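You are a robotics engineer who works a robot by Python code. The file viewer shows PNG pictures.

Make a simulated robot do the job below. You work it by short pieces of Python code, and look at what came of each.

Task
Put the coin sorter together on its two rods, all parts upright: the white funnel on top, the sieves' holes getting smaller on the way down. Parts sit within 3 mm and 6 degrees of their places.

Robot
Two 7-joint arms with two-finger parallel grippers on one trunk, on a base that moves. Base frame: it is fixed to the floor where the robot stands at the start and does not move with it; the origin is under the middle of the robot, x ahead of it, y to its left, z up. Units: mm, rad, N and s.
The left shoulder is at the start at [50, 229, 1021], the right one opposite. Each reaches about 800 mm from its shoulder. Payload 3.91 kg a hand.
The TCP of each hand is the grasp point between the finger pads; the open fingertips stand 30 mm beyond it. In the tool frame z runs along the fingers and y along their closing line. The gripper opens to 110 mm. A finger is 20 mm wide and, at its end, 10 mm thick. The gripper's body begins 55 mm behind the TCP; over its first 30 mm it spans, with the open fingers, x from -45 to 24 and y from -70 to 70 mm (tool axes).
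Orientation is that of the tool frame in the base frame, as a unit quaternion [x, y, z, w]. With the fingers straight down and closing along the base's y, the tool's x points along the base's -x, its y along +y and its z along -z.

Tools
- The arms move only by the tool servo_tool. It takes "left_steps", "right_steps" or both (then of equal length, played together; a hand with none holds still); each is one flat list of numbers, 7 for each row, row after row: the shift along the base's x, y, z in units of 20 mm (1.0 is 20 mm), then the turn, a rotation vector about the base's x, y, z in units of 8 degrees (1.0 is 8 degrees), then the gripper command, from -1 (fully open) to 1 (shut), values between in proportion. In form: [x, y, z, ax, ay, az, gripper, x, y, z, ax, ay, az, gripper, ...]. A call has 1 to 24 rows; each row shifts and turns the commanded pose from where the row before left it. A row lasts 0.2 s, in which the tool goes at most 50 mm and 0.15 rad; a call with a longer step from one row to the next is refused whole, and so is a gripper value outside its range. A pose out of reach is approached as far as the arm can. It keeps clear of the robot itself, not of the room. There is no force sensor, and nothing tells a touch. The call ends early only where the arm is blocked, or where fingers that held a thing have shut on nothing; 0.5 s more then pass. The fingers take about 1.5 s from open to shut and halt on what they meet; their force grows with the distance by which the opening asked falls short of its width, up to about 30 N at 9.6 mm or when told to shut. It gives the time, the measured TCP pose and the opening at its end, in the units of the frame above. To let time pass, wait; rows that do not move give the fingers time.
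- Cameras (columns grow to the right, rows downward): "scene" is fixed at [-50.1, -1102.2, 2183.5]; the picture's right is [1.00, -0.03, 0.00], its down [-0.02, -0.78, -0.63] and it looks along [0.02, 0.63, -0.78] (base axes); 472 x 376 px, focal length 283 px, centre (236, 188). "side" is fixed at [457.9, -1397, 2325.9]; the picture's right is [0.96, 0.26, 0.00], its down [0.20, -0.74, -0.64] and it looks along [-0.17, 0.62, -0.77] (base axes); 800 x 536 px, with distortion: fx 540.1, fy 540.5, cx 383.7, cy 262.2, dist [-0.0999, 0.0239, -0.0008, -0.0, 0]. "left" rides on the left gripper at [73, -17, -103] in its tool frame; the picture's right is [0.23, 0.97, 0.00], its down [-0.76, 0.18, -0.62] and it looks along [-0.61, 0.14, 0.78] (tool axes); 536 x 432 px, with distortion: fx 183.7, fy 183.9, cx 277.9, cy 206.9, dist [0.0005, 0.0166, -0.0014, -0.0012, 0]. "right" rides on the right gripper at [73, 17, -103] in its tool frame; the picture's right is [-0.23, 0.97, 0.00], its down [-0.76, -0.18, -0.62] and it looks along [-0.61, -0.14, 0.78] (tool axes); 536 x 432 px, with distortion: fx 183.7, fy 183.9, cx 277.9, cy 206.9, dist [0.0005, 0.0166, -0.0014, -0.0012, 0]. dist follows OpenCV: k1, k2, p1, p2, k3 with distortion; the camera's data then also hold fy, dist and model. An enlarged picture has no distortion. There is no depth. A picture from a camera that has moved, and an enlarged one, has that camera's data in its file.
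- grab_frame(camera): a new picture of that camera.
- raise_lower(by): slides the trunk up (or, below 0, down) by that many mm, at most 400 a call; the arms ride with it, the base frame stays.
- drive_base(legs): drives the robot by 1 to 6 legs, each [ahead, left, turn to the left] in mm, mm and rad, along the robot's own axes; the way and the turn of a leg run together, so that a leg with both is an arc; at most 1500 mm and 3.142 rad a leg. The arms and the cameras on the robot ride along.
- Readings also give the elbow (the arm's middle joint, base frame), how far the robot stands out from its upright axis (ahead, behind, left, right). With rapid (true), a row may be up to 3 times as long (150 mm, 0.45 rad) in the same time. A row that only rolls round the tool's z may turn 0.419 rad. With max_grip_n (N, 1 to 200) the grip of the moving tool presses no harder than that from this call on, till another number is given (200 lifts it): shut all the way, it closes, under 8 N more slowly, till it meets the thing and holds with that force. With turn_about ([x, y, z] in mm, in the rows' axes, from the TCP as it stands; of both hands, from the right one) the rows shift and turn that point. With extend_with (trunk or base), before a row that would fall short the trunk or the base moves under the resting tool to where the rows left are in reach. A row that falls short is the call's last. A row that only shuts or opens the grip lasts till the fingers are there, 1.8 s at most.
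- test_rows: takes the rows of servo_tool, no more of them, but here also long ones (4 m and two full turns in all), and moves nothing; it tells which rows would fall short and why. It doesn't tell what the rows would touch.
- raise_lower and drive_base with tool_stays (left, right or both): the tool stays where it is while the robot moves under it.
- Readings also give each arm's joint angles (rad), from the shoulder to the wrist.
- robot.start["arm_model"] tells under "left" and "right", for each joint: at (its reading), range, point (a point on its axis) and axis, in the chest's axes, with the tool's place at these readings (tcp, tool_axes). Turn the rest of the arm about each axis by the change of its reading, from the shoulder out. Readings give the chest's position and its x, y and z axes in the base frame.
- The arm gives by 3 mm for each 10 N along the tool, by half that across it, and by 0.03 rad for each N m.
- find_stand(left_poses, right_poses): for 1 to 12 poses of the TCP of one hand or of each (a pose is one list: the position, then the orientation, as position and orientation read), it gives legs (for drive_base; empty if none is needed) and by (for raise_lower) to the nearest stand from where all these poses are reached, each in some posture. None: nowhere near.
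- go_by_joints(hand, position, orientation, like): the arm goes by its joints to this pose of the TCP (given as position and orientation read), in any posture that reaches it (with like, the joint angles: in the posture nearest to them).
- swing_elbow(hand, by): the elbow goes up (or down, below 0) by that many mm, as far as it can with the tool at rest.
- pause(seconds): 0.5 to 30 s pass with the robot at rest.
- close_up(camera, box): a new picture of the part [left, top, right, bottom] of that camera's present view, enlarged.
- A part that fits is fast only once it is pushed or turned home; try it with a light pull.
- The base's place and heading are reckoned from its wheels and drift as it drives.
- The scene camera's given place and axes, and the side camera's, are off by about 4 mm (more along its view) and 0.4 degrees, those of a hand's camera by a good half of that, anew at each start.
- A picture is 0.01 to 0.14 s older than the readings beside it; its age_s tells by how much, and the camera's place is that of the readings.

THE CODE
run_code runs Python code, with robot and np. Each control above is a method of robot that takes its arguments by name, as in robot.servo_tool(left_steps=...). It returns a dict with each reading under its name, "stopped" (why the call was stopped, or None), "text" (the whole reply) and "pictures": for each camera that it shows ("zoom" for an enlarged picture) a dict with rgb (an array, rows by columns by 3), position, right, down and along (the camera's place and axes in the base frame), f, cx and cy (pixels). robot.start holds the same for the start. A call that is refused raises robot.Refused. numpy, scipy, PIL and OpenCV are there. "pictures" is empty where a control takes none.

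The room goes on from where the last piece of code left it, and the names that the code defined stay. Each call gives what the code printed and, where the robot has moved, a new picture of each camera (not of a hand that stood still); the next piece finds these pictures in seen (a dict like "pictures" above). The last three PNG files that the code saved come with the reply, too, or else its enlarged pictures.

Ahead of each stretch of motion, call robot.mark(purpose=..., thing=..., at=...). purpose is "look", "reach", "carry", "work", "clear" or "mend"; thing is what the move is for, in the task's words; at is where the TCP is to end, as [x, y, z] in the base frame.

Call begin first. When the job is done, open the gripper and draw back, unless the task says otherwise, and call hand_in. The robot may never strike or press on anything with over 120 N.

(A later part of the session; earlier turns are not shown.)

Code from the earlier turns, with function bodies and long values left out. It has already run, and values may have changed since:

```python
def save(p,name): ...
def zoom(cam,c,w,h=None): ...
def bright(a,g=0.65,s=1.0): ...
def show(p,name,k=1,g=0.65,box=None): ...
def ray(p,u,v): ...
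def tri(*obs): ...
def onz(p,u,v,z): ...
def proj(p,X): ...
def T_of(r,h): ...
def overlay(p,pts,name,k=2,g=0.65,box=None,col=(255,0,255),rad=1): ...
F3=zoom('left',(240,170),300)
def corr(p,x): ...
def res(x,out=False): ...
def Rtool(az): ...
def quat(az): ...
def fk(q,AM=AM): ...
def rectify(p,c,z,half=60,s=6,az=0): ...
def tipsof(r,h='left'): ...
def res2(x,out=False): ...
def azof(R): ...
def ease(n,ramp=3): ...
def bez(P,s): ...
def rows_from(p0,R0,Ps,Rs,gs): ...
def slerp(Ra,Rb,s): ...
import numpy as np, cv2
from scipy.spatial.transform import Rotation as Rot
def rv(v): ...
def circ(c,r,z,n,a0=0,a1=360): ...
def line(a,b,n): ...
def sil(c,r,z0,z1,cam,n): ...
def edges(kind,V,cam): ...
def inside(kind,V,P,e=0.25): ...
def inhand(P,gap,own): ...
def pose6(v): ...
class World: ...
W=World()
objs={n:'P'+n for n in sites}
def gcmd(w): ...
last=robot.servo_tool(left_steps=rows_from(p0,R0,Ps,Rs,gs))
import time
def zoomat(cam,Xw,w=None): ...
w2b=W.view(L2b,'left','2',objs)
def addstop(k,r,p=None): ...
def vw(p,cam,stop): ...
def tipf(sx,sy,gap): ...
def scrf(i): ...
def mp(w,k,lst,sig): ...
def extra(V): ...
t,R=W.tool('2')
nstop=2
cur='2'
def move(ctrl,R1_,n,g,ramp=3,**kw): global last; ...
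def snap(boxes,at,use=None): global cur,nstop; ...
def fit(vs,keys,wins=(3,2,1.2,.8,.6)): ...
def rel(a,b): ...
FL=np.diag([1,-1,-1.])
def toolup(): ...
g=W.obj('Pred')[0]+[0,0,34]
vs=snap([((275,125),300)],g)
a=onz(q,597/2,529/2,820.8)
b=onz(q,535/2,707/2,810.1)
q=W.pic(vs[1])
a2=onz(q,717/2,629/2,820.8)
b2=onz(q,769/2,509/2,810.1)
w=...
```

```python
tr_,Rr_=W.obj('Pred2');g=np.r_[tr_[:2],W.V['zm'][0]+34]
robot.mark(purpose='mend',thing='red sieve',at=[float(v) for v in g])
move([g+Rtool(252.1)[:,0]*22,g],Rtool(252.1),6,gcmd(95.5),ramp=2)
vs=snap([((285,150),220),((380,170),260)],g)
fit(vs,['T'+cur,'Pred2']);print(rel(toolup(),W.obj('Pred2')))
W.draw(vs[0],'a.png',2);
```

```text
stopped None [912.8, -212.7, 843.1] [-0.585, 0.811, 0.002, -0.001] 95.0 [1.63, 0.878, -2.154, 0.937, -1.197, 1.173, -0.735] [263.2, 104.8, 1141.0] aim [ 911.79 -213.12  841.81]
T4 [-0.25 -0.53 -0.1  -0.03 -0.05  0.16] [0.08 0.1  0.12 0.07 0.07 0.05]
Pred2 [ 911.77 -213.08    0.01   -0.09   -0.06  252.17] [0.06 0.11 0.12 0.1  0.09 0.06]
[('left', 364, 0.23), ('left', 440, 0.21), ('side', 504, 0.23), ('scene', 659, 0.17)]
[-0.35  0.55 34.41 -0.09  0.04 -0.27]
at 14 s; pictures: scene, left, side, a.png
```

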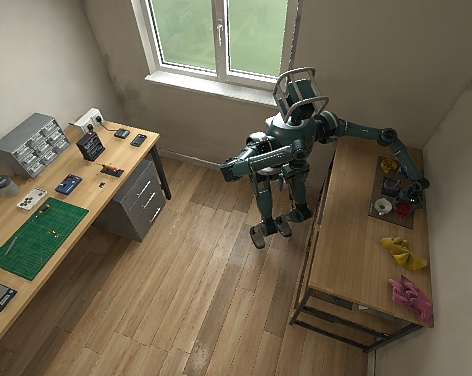

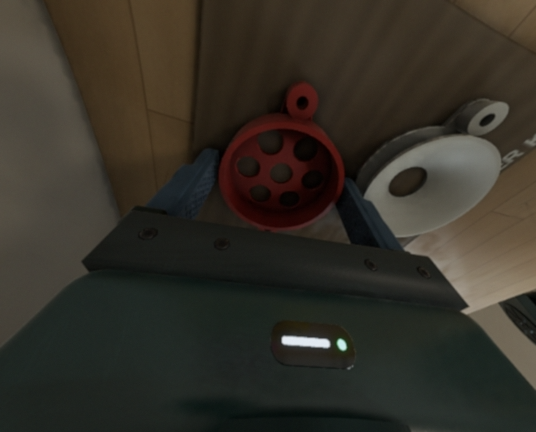

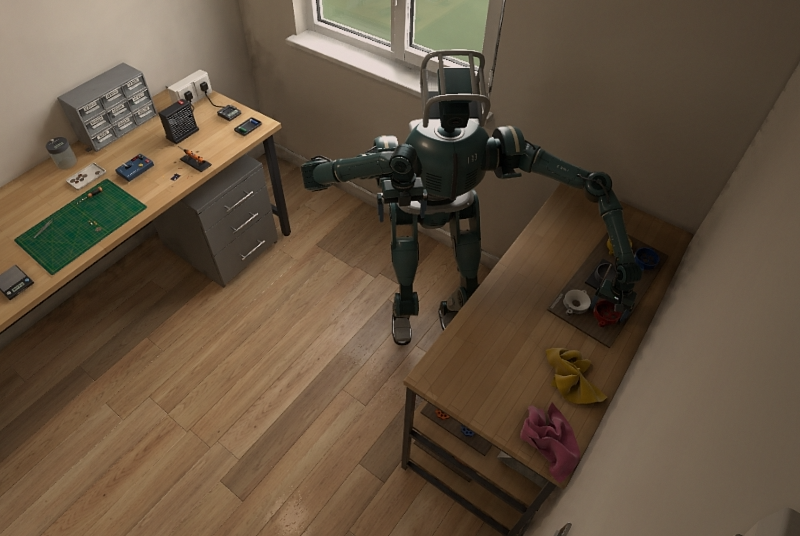

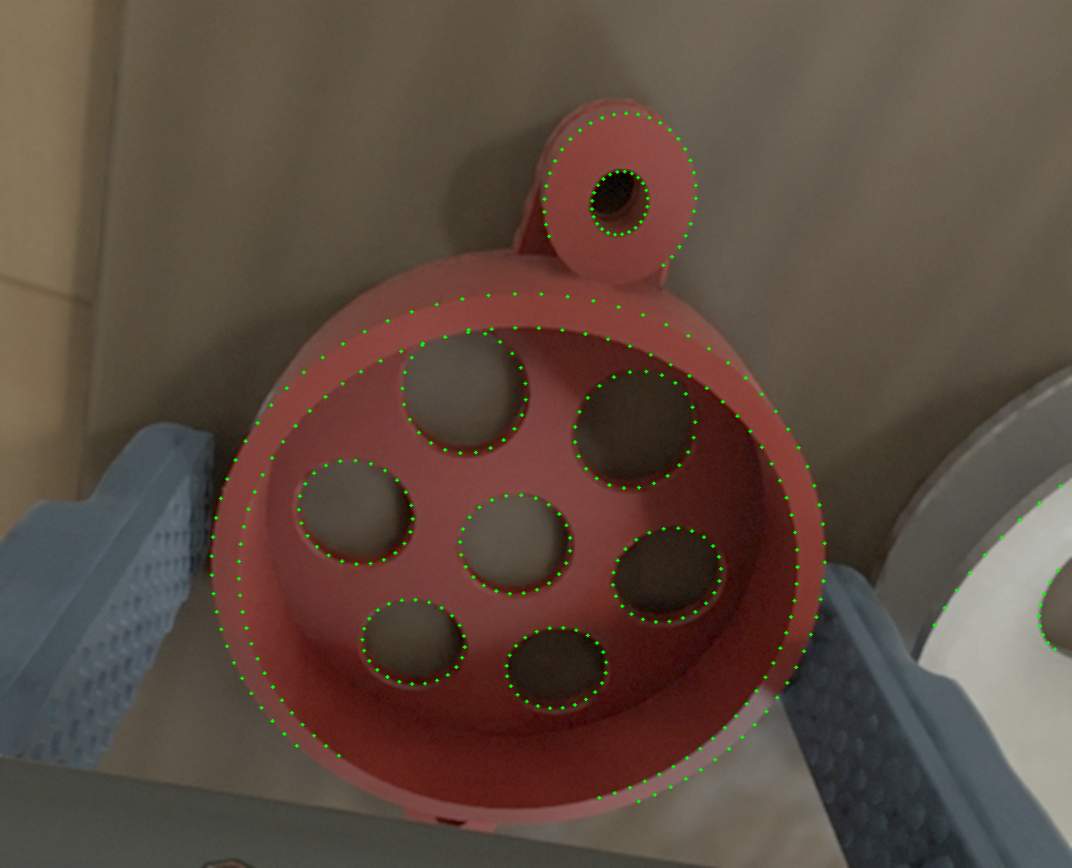

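```python
def grip(g,**kw):
    global last
    last=robot.servo_tool(left_steps=[0,0,0,0,0,0,float(g)],**kw);print('grip',last['stopped'],last['left_finger_gap'],last['left_position'])
def rods():
    t,R=W.obj(objs['base']);return [t+R@[s*W.V['L'][0],0,W.V['rH'][0]] for s in(1,-1)]
def clearance(ctrl):
    Ps=bez([W.tool(cur)[0]]+list(ctrl),np.linspace(0,1,200))
    return min(np.hypot(np.maximum(0,np.linalg.norm(Ps[:,:2]-r[:2],axis=1)-70),np.maximum(0,Ps[:,2]-35-r[2])).min() for r in rods())
tb_,Rb=W.obj('Pbase');t,R=W.tool(cur);g=np.r_[tb_[:2],982]
ctrl=[t+[0,0,130],t+[0,0,190],g+[0,-40,28],g];print(clearance(ctrl));assert clearance(ctrl)>11
robot.mark(purpose='reach',thing='red sieve',at=[float(v) for v in t])
grip(1,max_grip_n=20)
assert 83<last['left_finger_gap']<90
robot.mark(purpose='carry',thing='red sieve',at=[float(tb_[0]),float(tb_[1]),873.])
move(ctrl,Rtool(W.V['Pbase'][5]),16,1)
W.add('Gred',[0,0,-34.4,0,0,0],[3,3,3,2,2,2]);objs['red']='Gred'
vs=snap([((285,150),220),((380,130),260)],g-[0,0,60])
fit(vs,['T'+cur,'Gred']);print(rel(W.obj('Gred',vs[0]),W.obj('Pbase')))
W.draw(vs[0],'a.png',3);W.draw(vs[2],'b.png',2);W.draw(vs[3],'c.png',3);
```

```text
12.694063794221506
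grip None 87.2 [912.8, -212.6, 843.2]
stopped None [912.5, -50.7, 979.4] [-0.532, 0.846, -0.002, -0.001] 87.2 [2.129, 1.499, -2.079, 1.555, -1.532, 1.616, -0.789] [263.2, 104.9, 1141.3] aim [912.28 -51.34 982.  ]
T5 [-1.48 -1.07  0.32 -0.06  0.08  0.08] [0.09 0.13 0.13 0.04 0.04 0.05]
Gred [  0.45   0.1  -34.41   0.29  -0.08   0.21] [0.05 0.04 0.09 0.11 0.09 0.05]
[('left', 499, 0.3), ('left', 358, 0.31), ('side', 954, 0.25), ('scene', 934, 0.18)]
[  1.82  -0.68 137.61   0.39  -0.37   0.46]
at 18 s; pictures: scene, left, side, a.png, b.png, c.png
```

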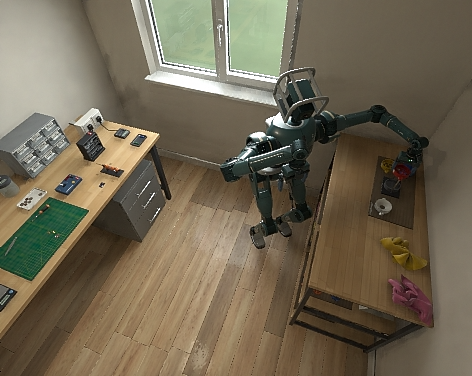

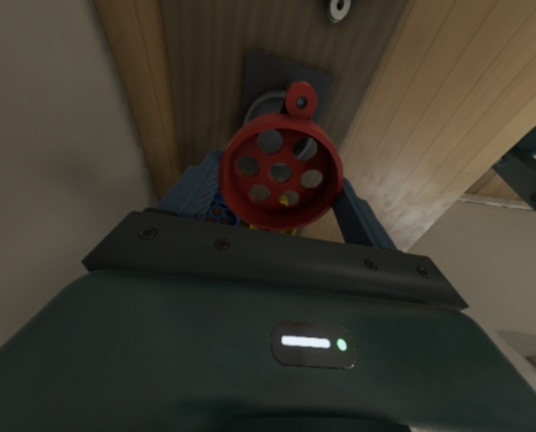

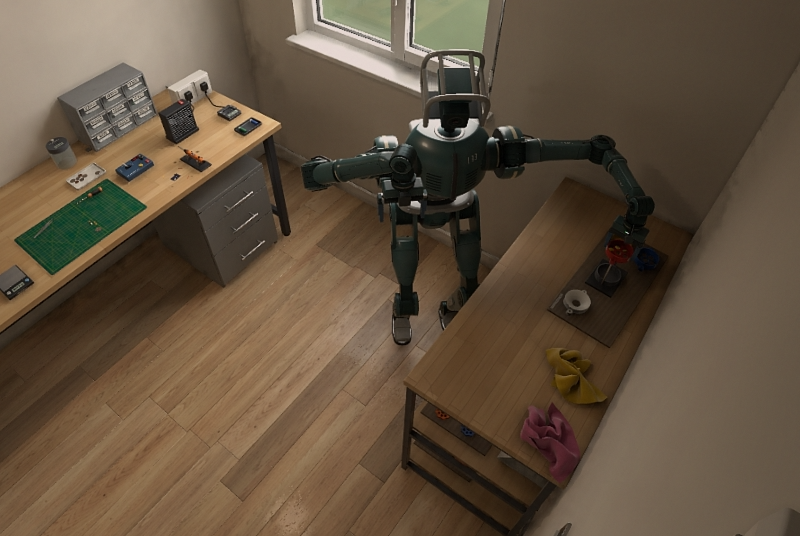

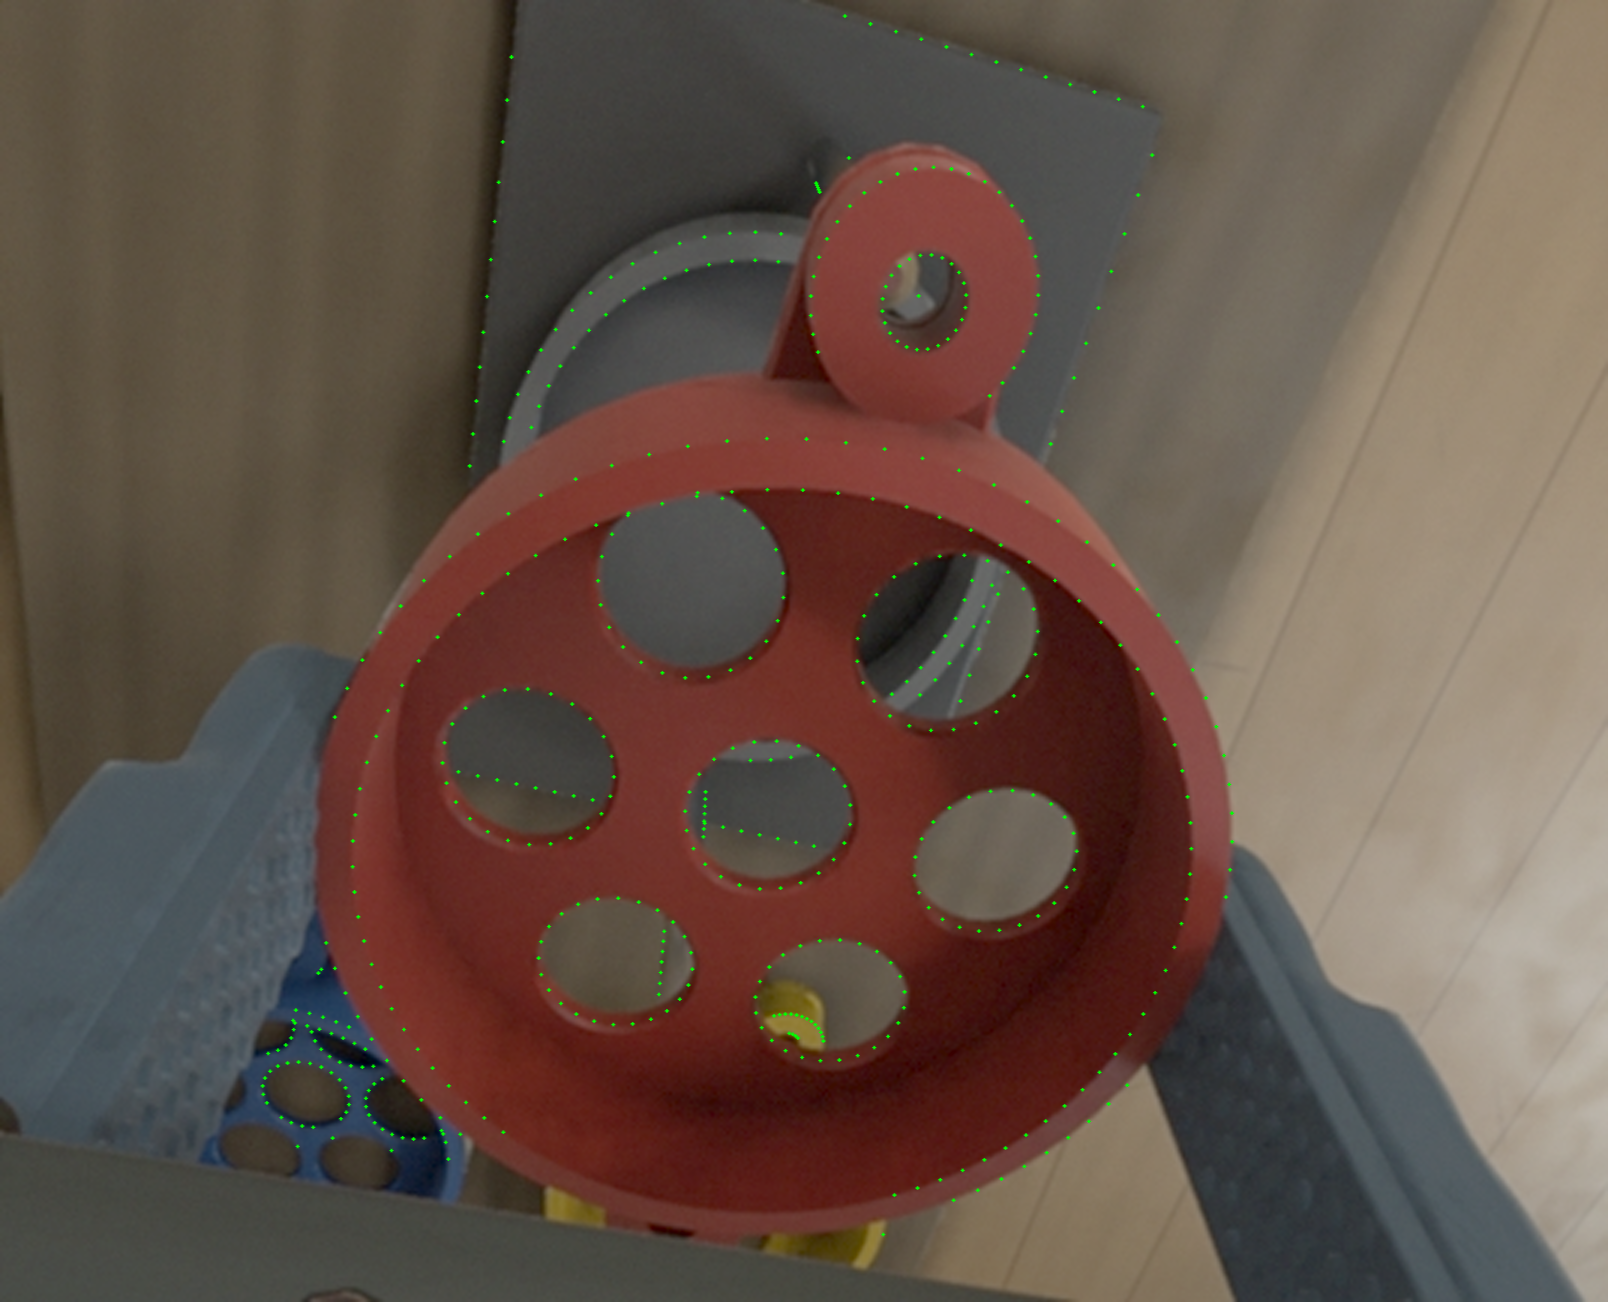

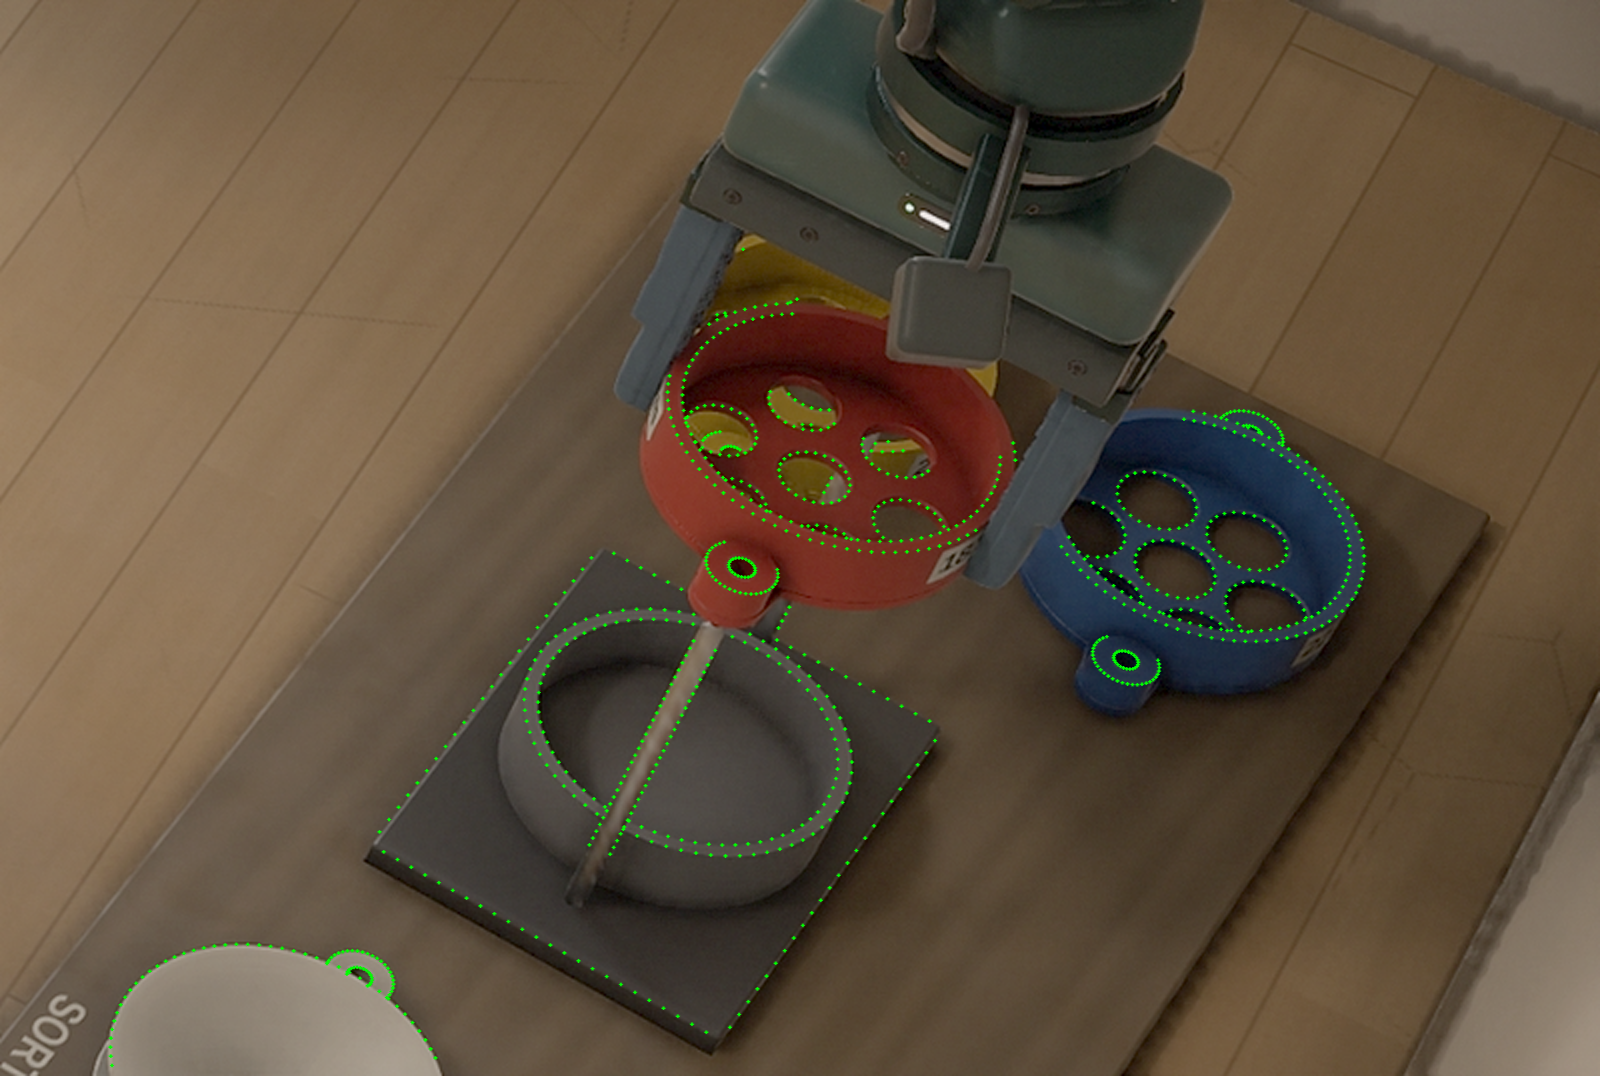

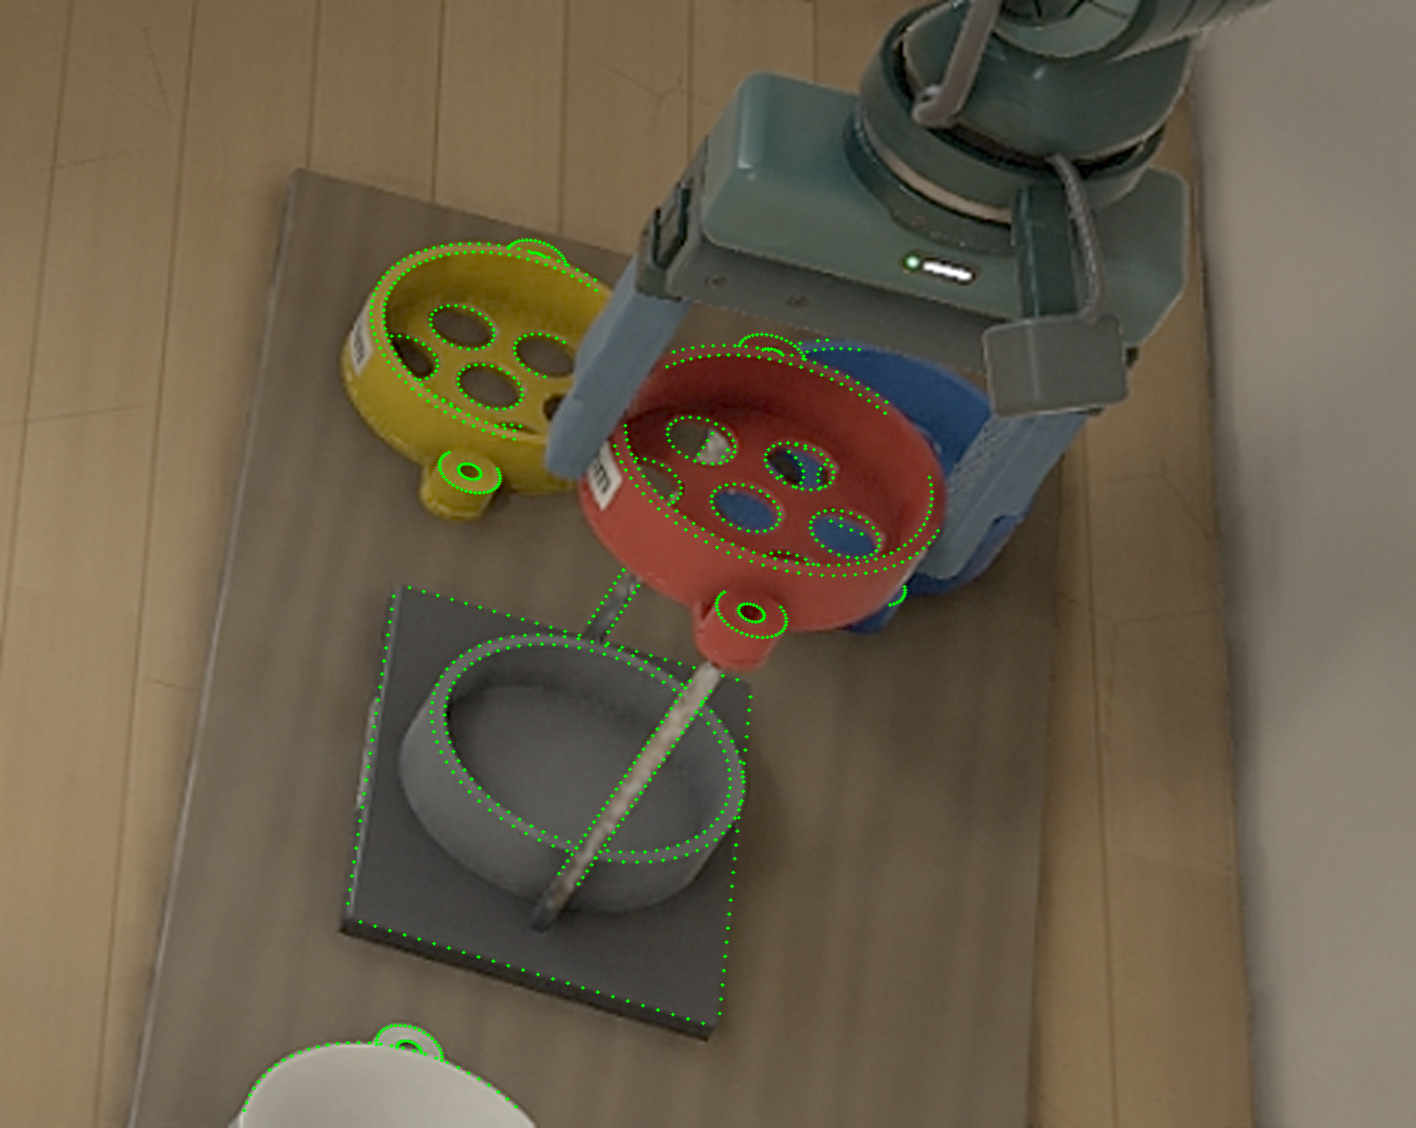

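```python
vs.append(W.view(zoom('left',(290,100),140),'left',cur,objs))
mp(vs[2],2,[(scrf(3),(732,197)),(scrf(2),(808,234)),(scrf(0),(1077,368))],.8)
mp(vs[3],3,[(scrf(3),(716,280)),(scrf(2),(798,301))],.8)
W.prior['Pred2']=(W.V['Pred2']*[1,1,0,0,0,1],np.array([10,10,.02,.01,.01,5]))
def glob(wins=(.9,.7)):
    for win in wins:
        for w in W.views:
            if w['on']: W.match(w,win)
        W.solve(extra=extra,it=3)
t0=time.time();glob()
for k in W.V: print(k,W.V[k],W.sd[k])
print(time.time()-t0)
def lugerr(key,w):
    (t,R),(tb_,Rb)=W.obj(key,w),W.obj(objs['base']);L=W.V['L'][0]
    return [((t+R@[s*L,0,0])-tb_)@Rb-[s*L,0,W.V['rH'][0]] for s in(1,-1)]
print(rel(W.obj('Gred',vs[0]),W.obj('Pbase')),lugerr('Gred',vs[0]))
def rodov(w,name,k=4,box=None):
    tb_,Rb=W.obj(objs['base']);P=np.vstack([circ((s*W.V['L'][0],0),W.V['rr'][0],W.V['rH'][0]-2,30)[0] for s in(1,-1)])
    overlay(W.pic(w),P@Rb.T+tb_,name,k,box=box,col=(0,255,255))
rodov(vs[4],'a.png',6,box=[230,130,400,320]);W.draw(vs[4],'b.png',3);
```

```text
L [52.98] [0.1]
Ro [44.06] [0.08]
Ri [40.34] [0.07]
H [23.04] [0.44]
tf [2.38] [0.44]
pitch [26.38] [0.05]
hred [9.11] [0.02]
hyel [9.8] [0.07]
hblue [11.08] [0.05]
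wR [44.09] [0.08]
wH [23.01] [0.44]
wr [14.62] [0.04]
wz [2.61] [0.44]
lr [3.41] [0.02]
lR [9.06] [0.02]
lh [13.] [0.44]
pa [71.72] [0.13]
pb [52.22] [0.1]
pt [5.91] [0.45]
dRo [44.07] [0.08]
dRi [40.33] [0.08]
dH [30.83] [0.45]
rr [2.91] [0.03]
rH [126.5] [1.]
zm [807.82] [1.07]
Pred [ 906.84 -242.43   -0.     -0.     -0.    252.15] [0.41 0.45 0.02 0.01 0.01 0.1 ]
Pyel [960.57 120.49  -0.    -0.    -0.   238.18] [0.67 0.75 0.02 0.01 0.01 0.12]
Pblue [1059.57   72.5     0.     -0.      0.    248.17] [0.68 0.73 0.02 0.01 0.01 0.11]
Pwhite [ 807.87 -194.4     0.      0.     -0.    244.12] [0.43 0.45 0.02 0.01 0.01 0.1 ]
Pbase [913.14 -50.84  -0.     0.    -0.   244.11] [0.47 0.52 0.02 0.01 0.01 0.09]
Cside [-21.27  -3.59  -2.51  -0.07   0.13  -0.61] [2.19 2.28 2.64 0.03 0.03 0.09]
Cscene [-17.19   3.94  -8.45  -0.21   0.61  -0.66] [2.29 2.27 2.43 0.03 0.03 0.09]
Cleft [-3.76 -1.71  3.15 -0.28  0.08 -0.1 ] [0.3  0.14 0.9  0.05 0.08 0.09]
T1 [ 0.91 -1.9  -0.54  0.01 -0.04  0.04] [0.77 0.77 0.72 0.08 0.07 0.07]
T2 [ 0.51  0.89  0.15 -0.01  0.03  0.04] [0.41 0.41 0.4  0.08 0.06 0.07]
tip [ 9.61  0.61 29.77] [0.15 0.17 0.86]
scr [ 22.79  46.01  25.26 -63.34] [0.3  0.16 0.12 0.9 ]
T3 [-0.06  0.26 -0.31 -0.07 -0.03  0.09] [0.4  0.41 0.43 0.09 0.07 0.07]
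Pred2 [ 912.38 -212.7     0.     -0.     -0.    252.05] [0.41 0.44 0.02 0.01 0.01 0.1 ]
T4 [ 0.32 -0.15 -0.12  0.01 -0.07  0.06] [0.4  0.4  0.42 0.09 0.06 0.07]
Gred [  0.47   0.1  -34.4    0.28  -0.11   0.22] [0.23 0.1  0.98 0.1  0.1  0.1 ]
T5 [-0.7  -0.56  0.39 -0.02  0.04  0.  ] [0.46 0.47 0.42 0.08 0.06 0.08]
15.047069311141968
[  1.84  -0.73 137.68   0.41  -0.34   0.48] [array([ 1.83, -0.29, 11.49]), array([ 1.84, -1.18, 10.86])]
at 18 s; pictures: a.png, b.png
```

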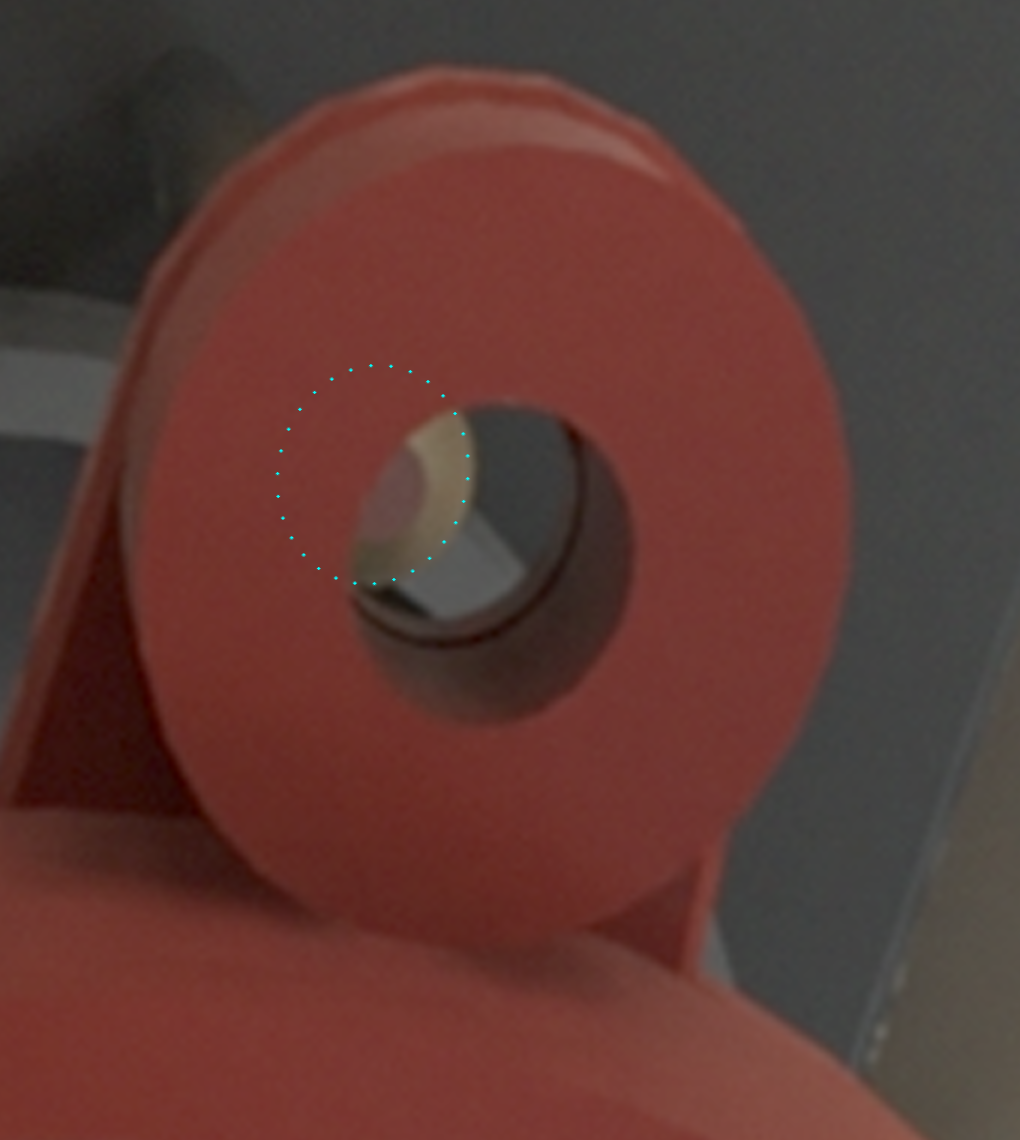

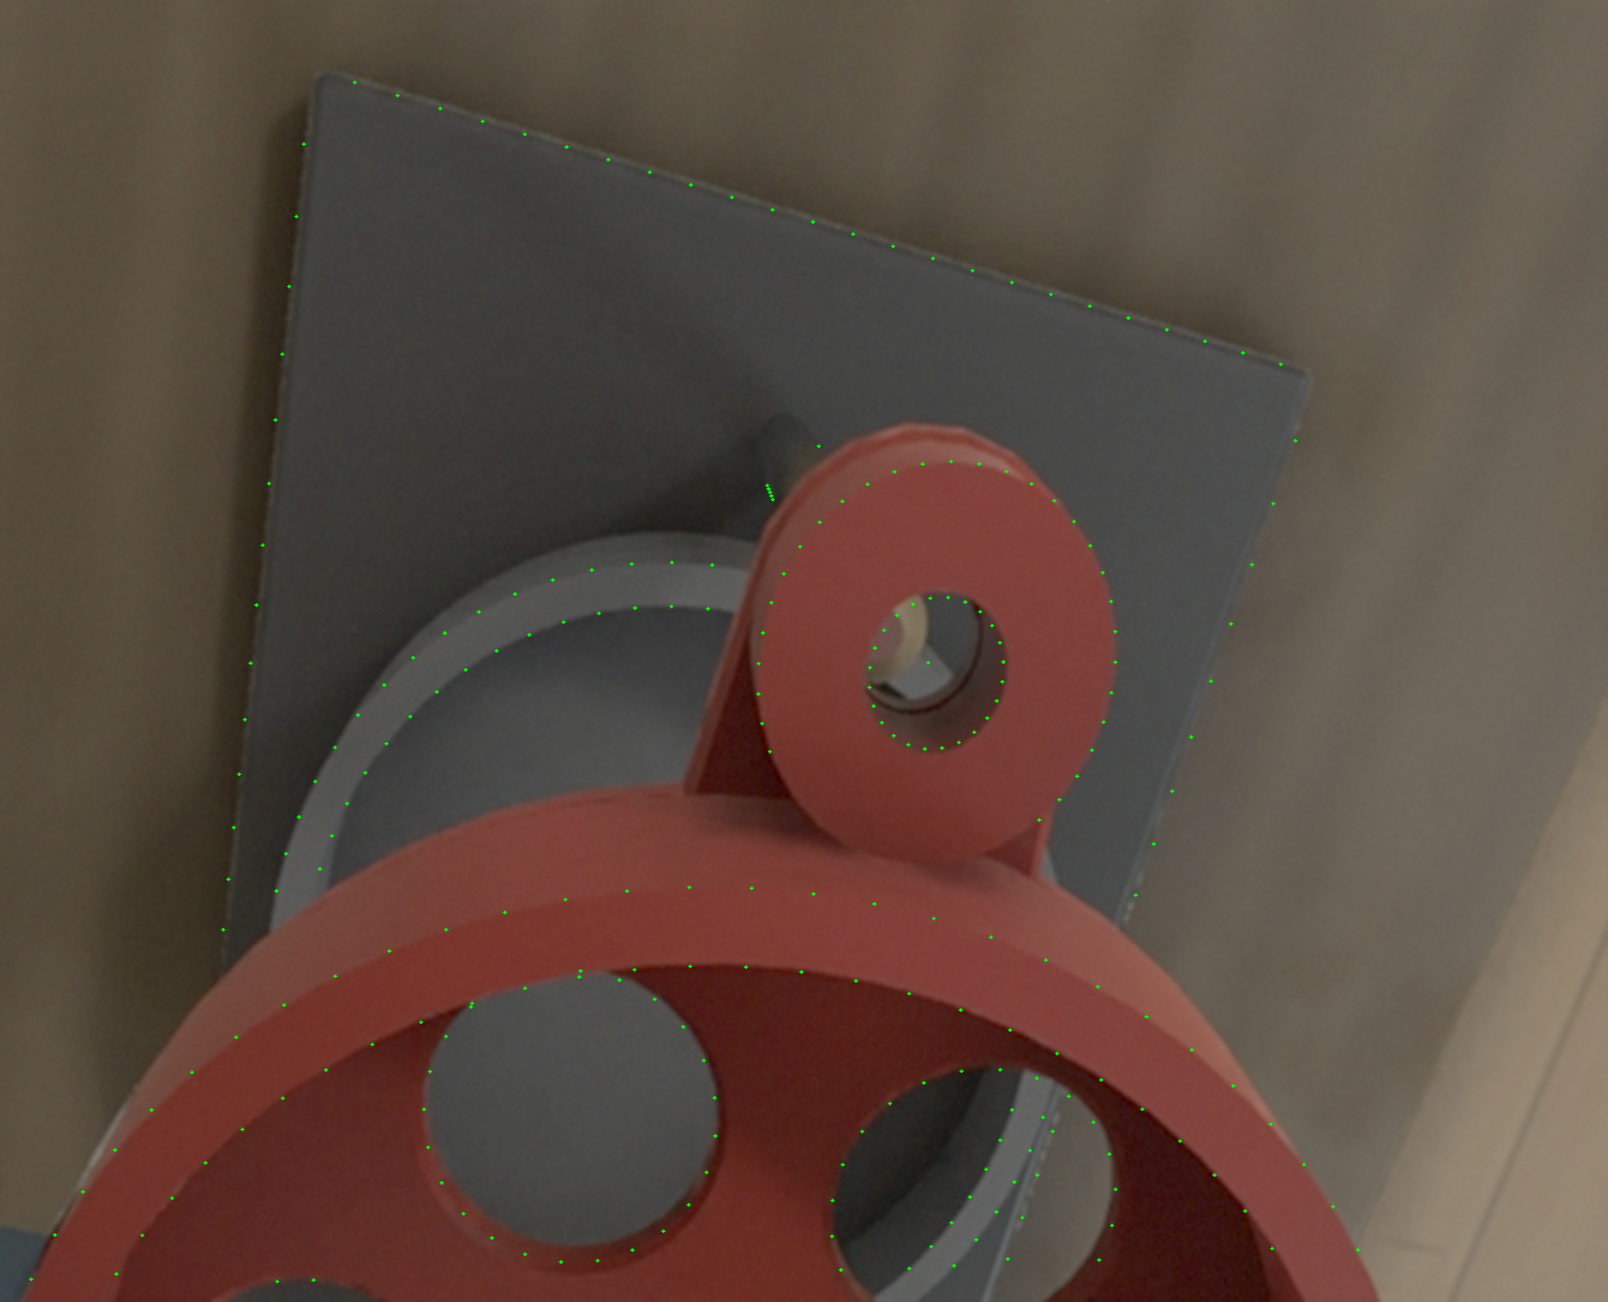

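```python
def goal(key,h):
    tb_,Rb=W.obj(objs['base']);tg,Rg=pose6(W.V[key]);Ru=Rb@Rg.T
    return tb_+Rb@[0,0,h]-Ru@tg,Ru@FL
def check(key,pics=True):
    global vs
    vs=snap([((285,145),240),((290,100),140)],W.obj(objs['base'])[0]+[0,0,100])
    fit(vs,['T'+cur,key],wins=(2.5,1.5,1,.7));print('rel',rel(W.obj(key,vs[0]),W.obj(objs['base'])),'lugs',lugerr(key,vs[0]))
    if pics: W.draw(vs[1],'a.png',2);W.draw(vs[2],'b.png',2,box=[150,50,650,538])
g,Rg=goal('Gred',129.5)
move([g+[0,0,4],g],Rg,4,1,ramp=1)
check('Gred')
```

```text
stopped None [913.6, -50.2, 972.8] [-0.528, 0.849, 0.002, 0.002] 87.2 [2.114, 1.497, -2.086, 1.55, -1.536, 1.602, -0.801] [263.2, 104.8, 1141.3] aim [913.37 -50.51 971.72]
T6 [-0.27 -0.36  0.64 -0.06 -0.08 -0.04] [0.08 0.11 0.11 0.04 0.04 0.04]
Gred [  0.49   0.07 -34.37   0.27  -0.12   0.25] [0.05 0.04 0.1  0.1  0.08 0.05]
[('left', 514, 0.33), ('left', 254, 0.54), ('side', 982, 0.22), ('scene', 925, 0.17)]
rel [ -0.19  -0.17 131.07   0.2    0.16  -0.01] lugs [array([-0.19, -0.18,  4.42]), array([-0.19, -0.16,  4.71])]
at 19 s; pictures: scene, left, side, a.png, b.png
```

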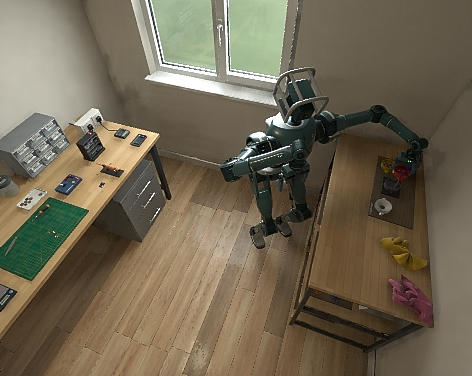

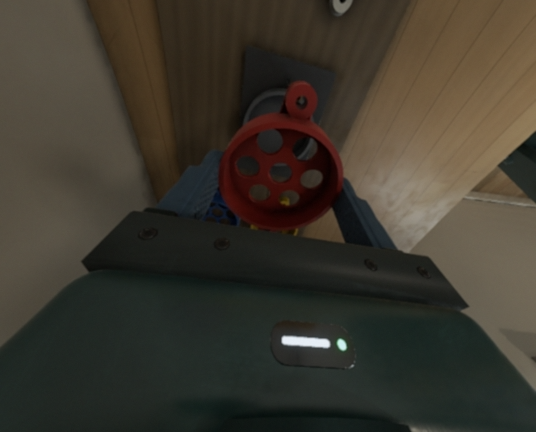

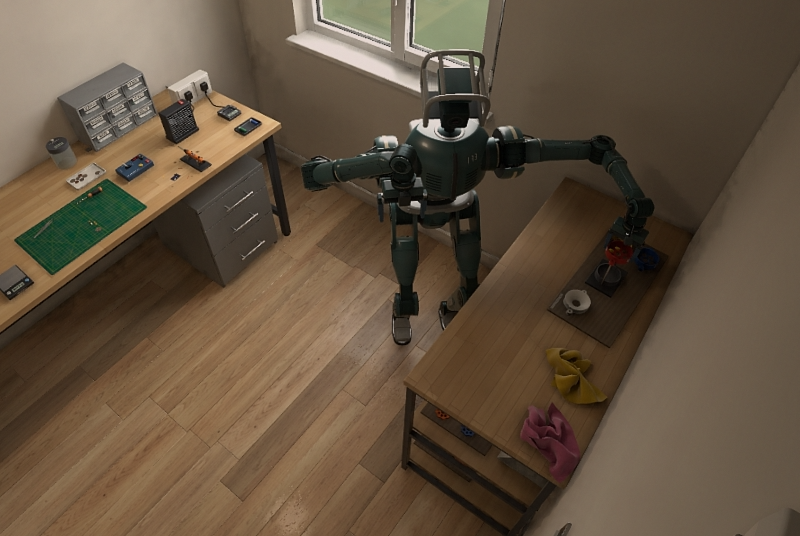

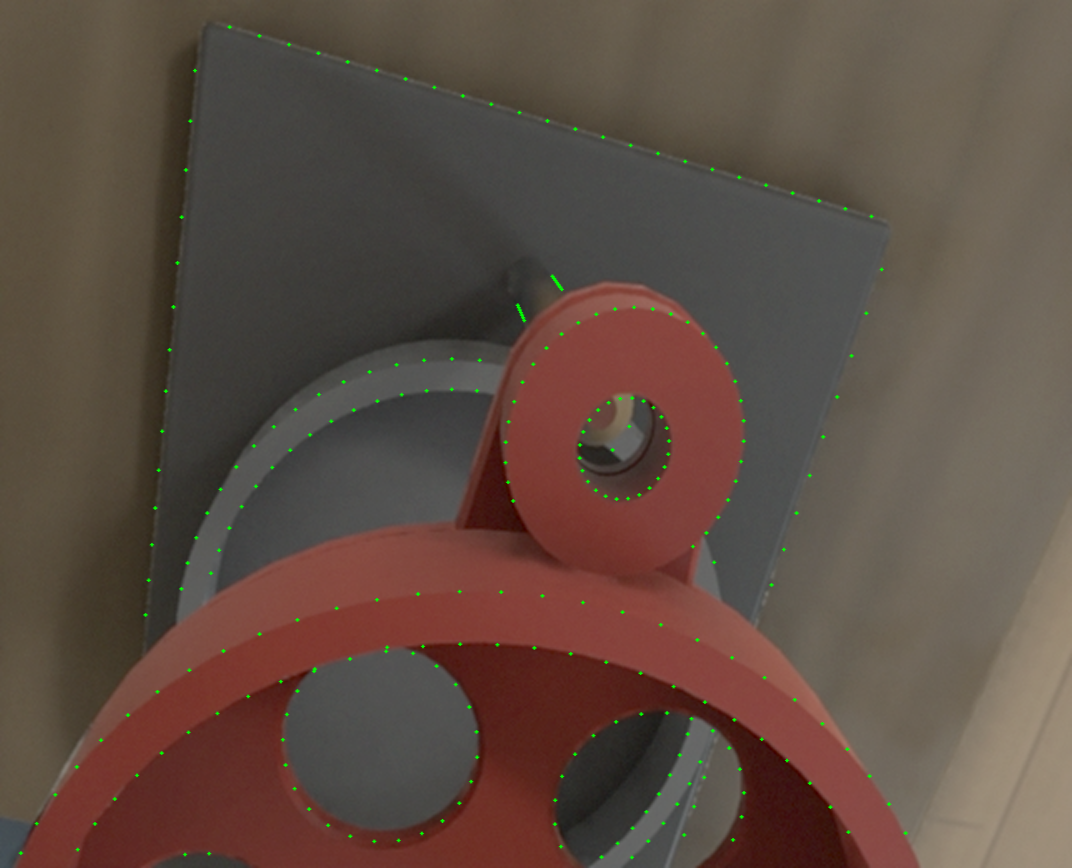

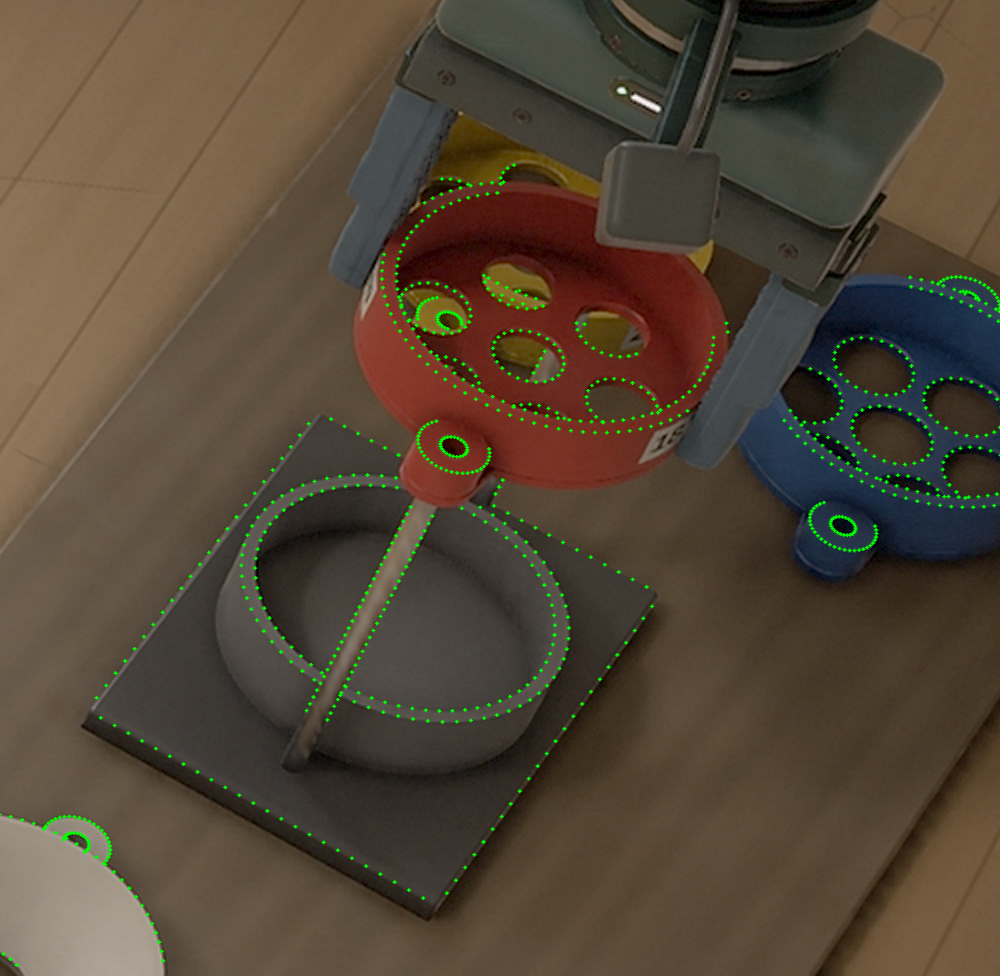

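```python
g,Rg=goal('Gred',107)
t,R=W.tool(cur)
move([np.r_[g[:2],t[2]-3],g],Rg,7,1,ramp=1)
check('Gred')
```

```text
stopped None [913.8, -50.2, 948.8] [-0.529, 0.849, 0.004, -0.003] 87.2 [2.061, 1.497, -2.105, 1.541, -1.527, 1.532, -0.81] [263.1, 104.7, 1141.3] aim [913.4  -50.5  949.18]
T7 [ 0.23 -0.11  0.36 -0.01 -0.03 -0.04] [0.09 0.13 0.13 0.06 0.04 0.06]
Gred [  0.44   0.08 -34.45   0.34  -0.06   0.23] [0.05 0.04 0.09 0.1  0.09 0.05]
[('left', 412, 0.23), ('left', 210, 0.32), ('side', 853, 0.23), ('scene', 817, 0.14)]
rel [ -0.54   0.16 106.49  -0.25  -0.13  -0.  ] lugs [array([ -0.54,   0.15, -19.89]), array([ -0.54,   0.16, -20.13])]
at 21 s; pictures: scene, left, side, a.png, b.png
```

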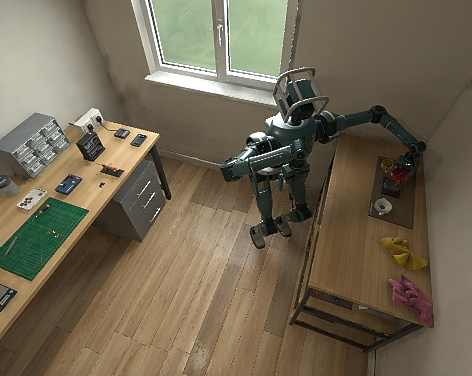

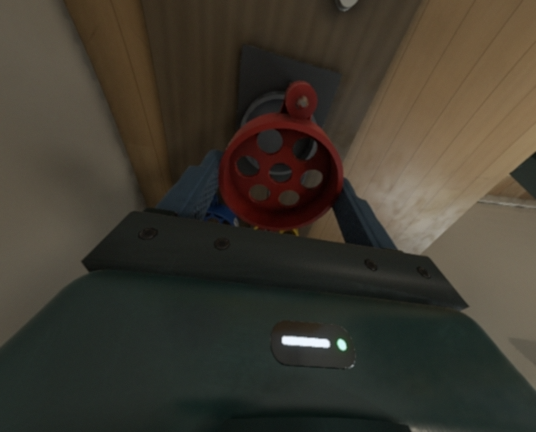

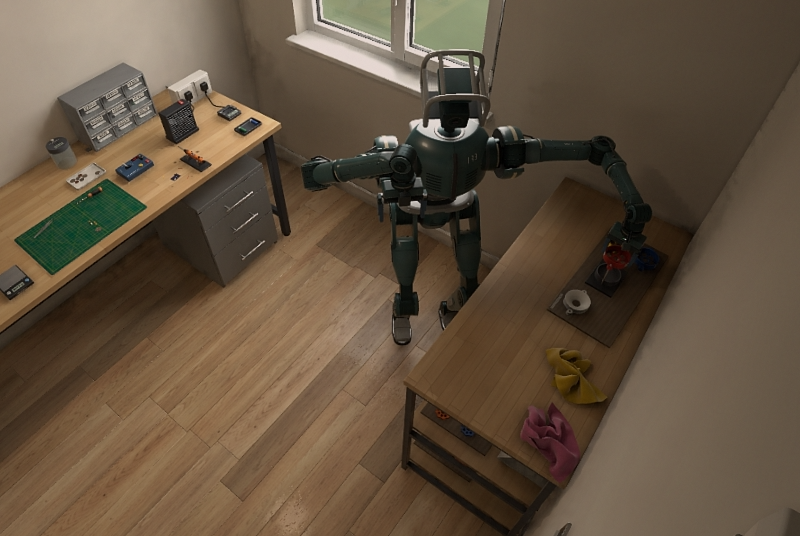

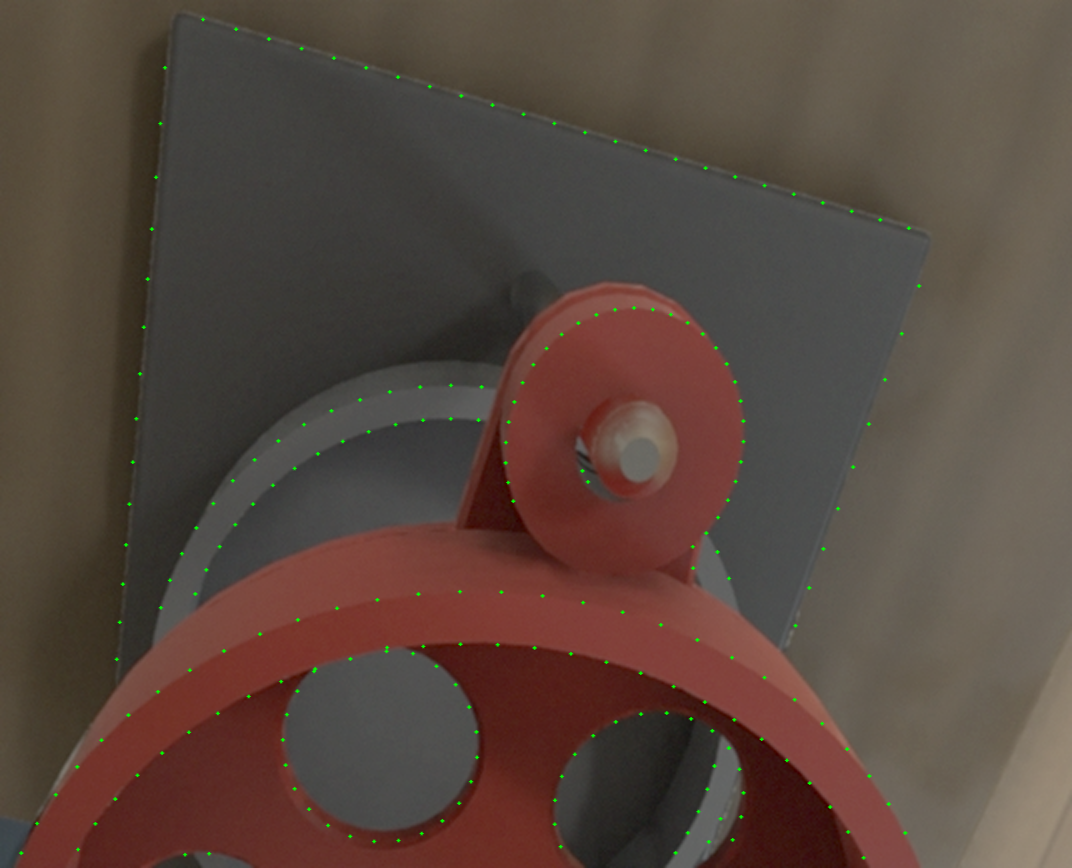

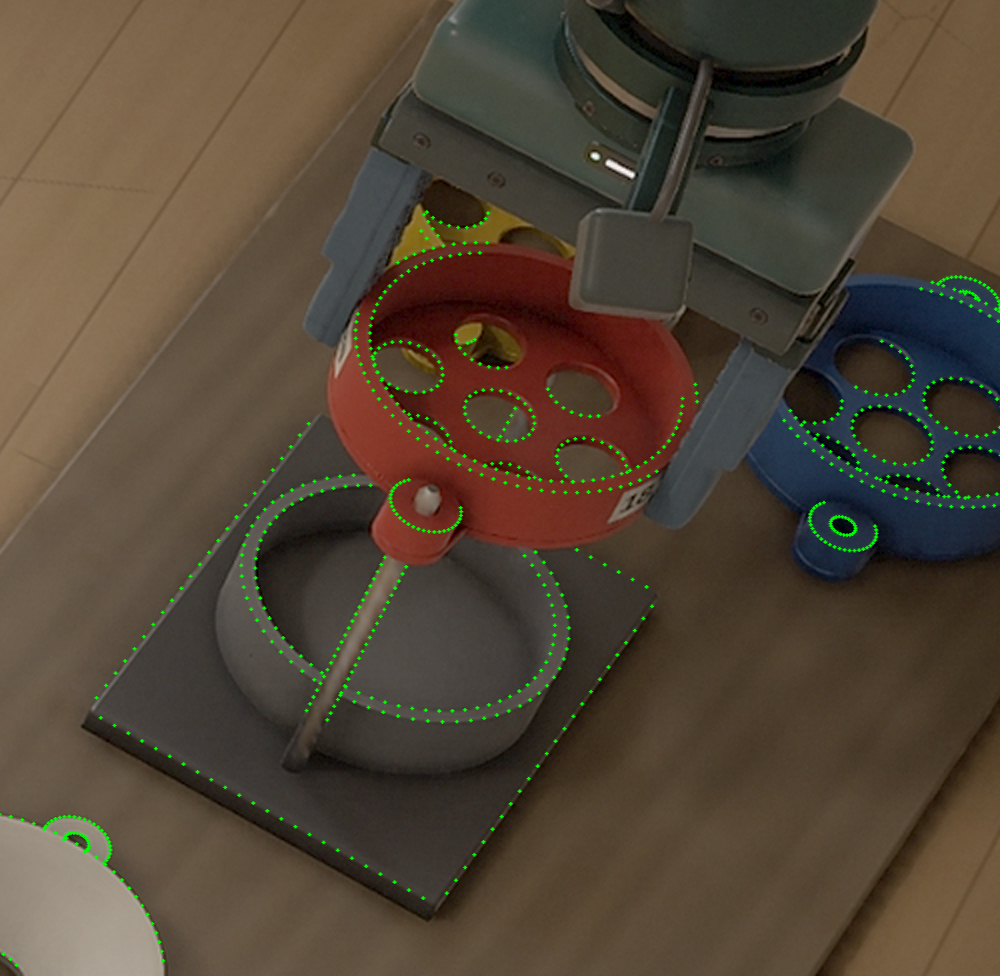

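```python
g,Rg=goal('Gred',W.V['dH'][0]+.3)
t,R=W.tool(cur)
move([np.r_[g[:2],t[2]-3],g],Rg,12,1,ramp=3)
check('Gred')
```

```text
stopped None [914.4, -51.4, 874.2] [-0.528, 0.849, 0.003, 0.001] 87.2 [1.887, 1.459, -2.169, 1.517, -1.52, 1.295, -0.803] [263.2, 104.9, 1141.3] aim [913.42 -50.53 873.4 ]
T8 [-0.71  0.17  0.69 -0.04 -0.23 -0.06] [0.05 0.08 0.12 0.07 0.05 0.07]
Gred [  0.44  -0.04 -34.48   0.09  -0.05   0.3 ] [0.05 0.04 0.1  0.11 0.09 0.06]
[('left', 354, 0.31), ('left', 181, 0.5), ('side', 670, 0.22), ('scene', 573, 0.18)]
rel [ 0.11  0.02 32.32  0.08  0.32  0.05] lugs [array([  0.11,   0.06, -94.48]), array([  0.11,  -0.03, -93.88])]
at 24 s; pictures: scene, left, side, a.png, b.png
```

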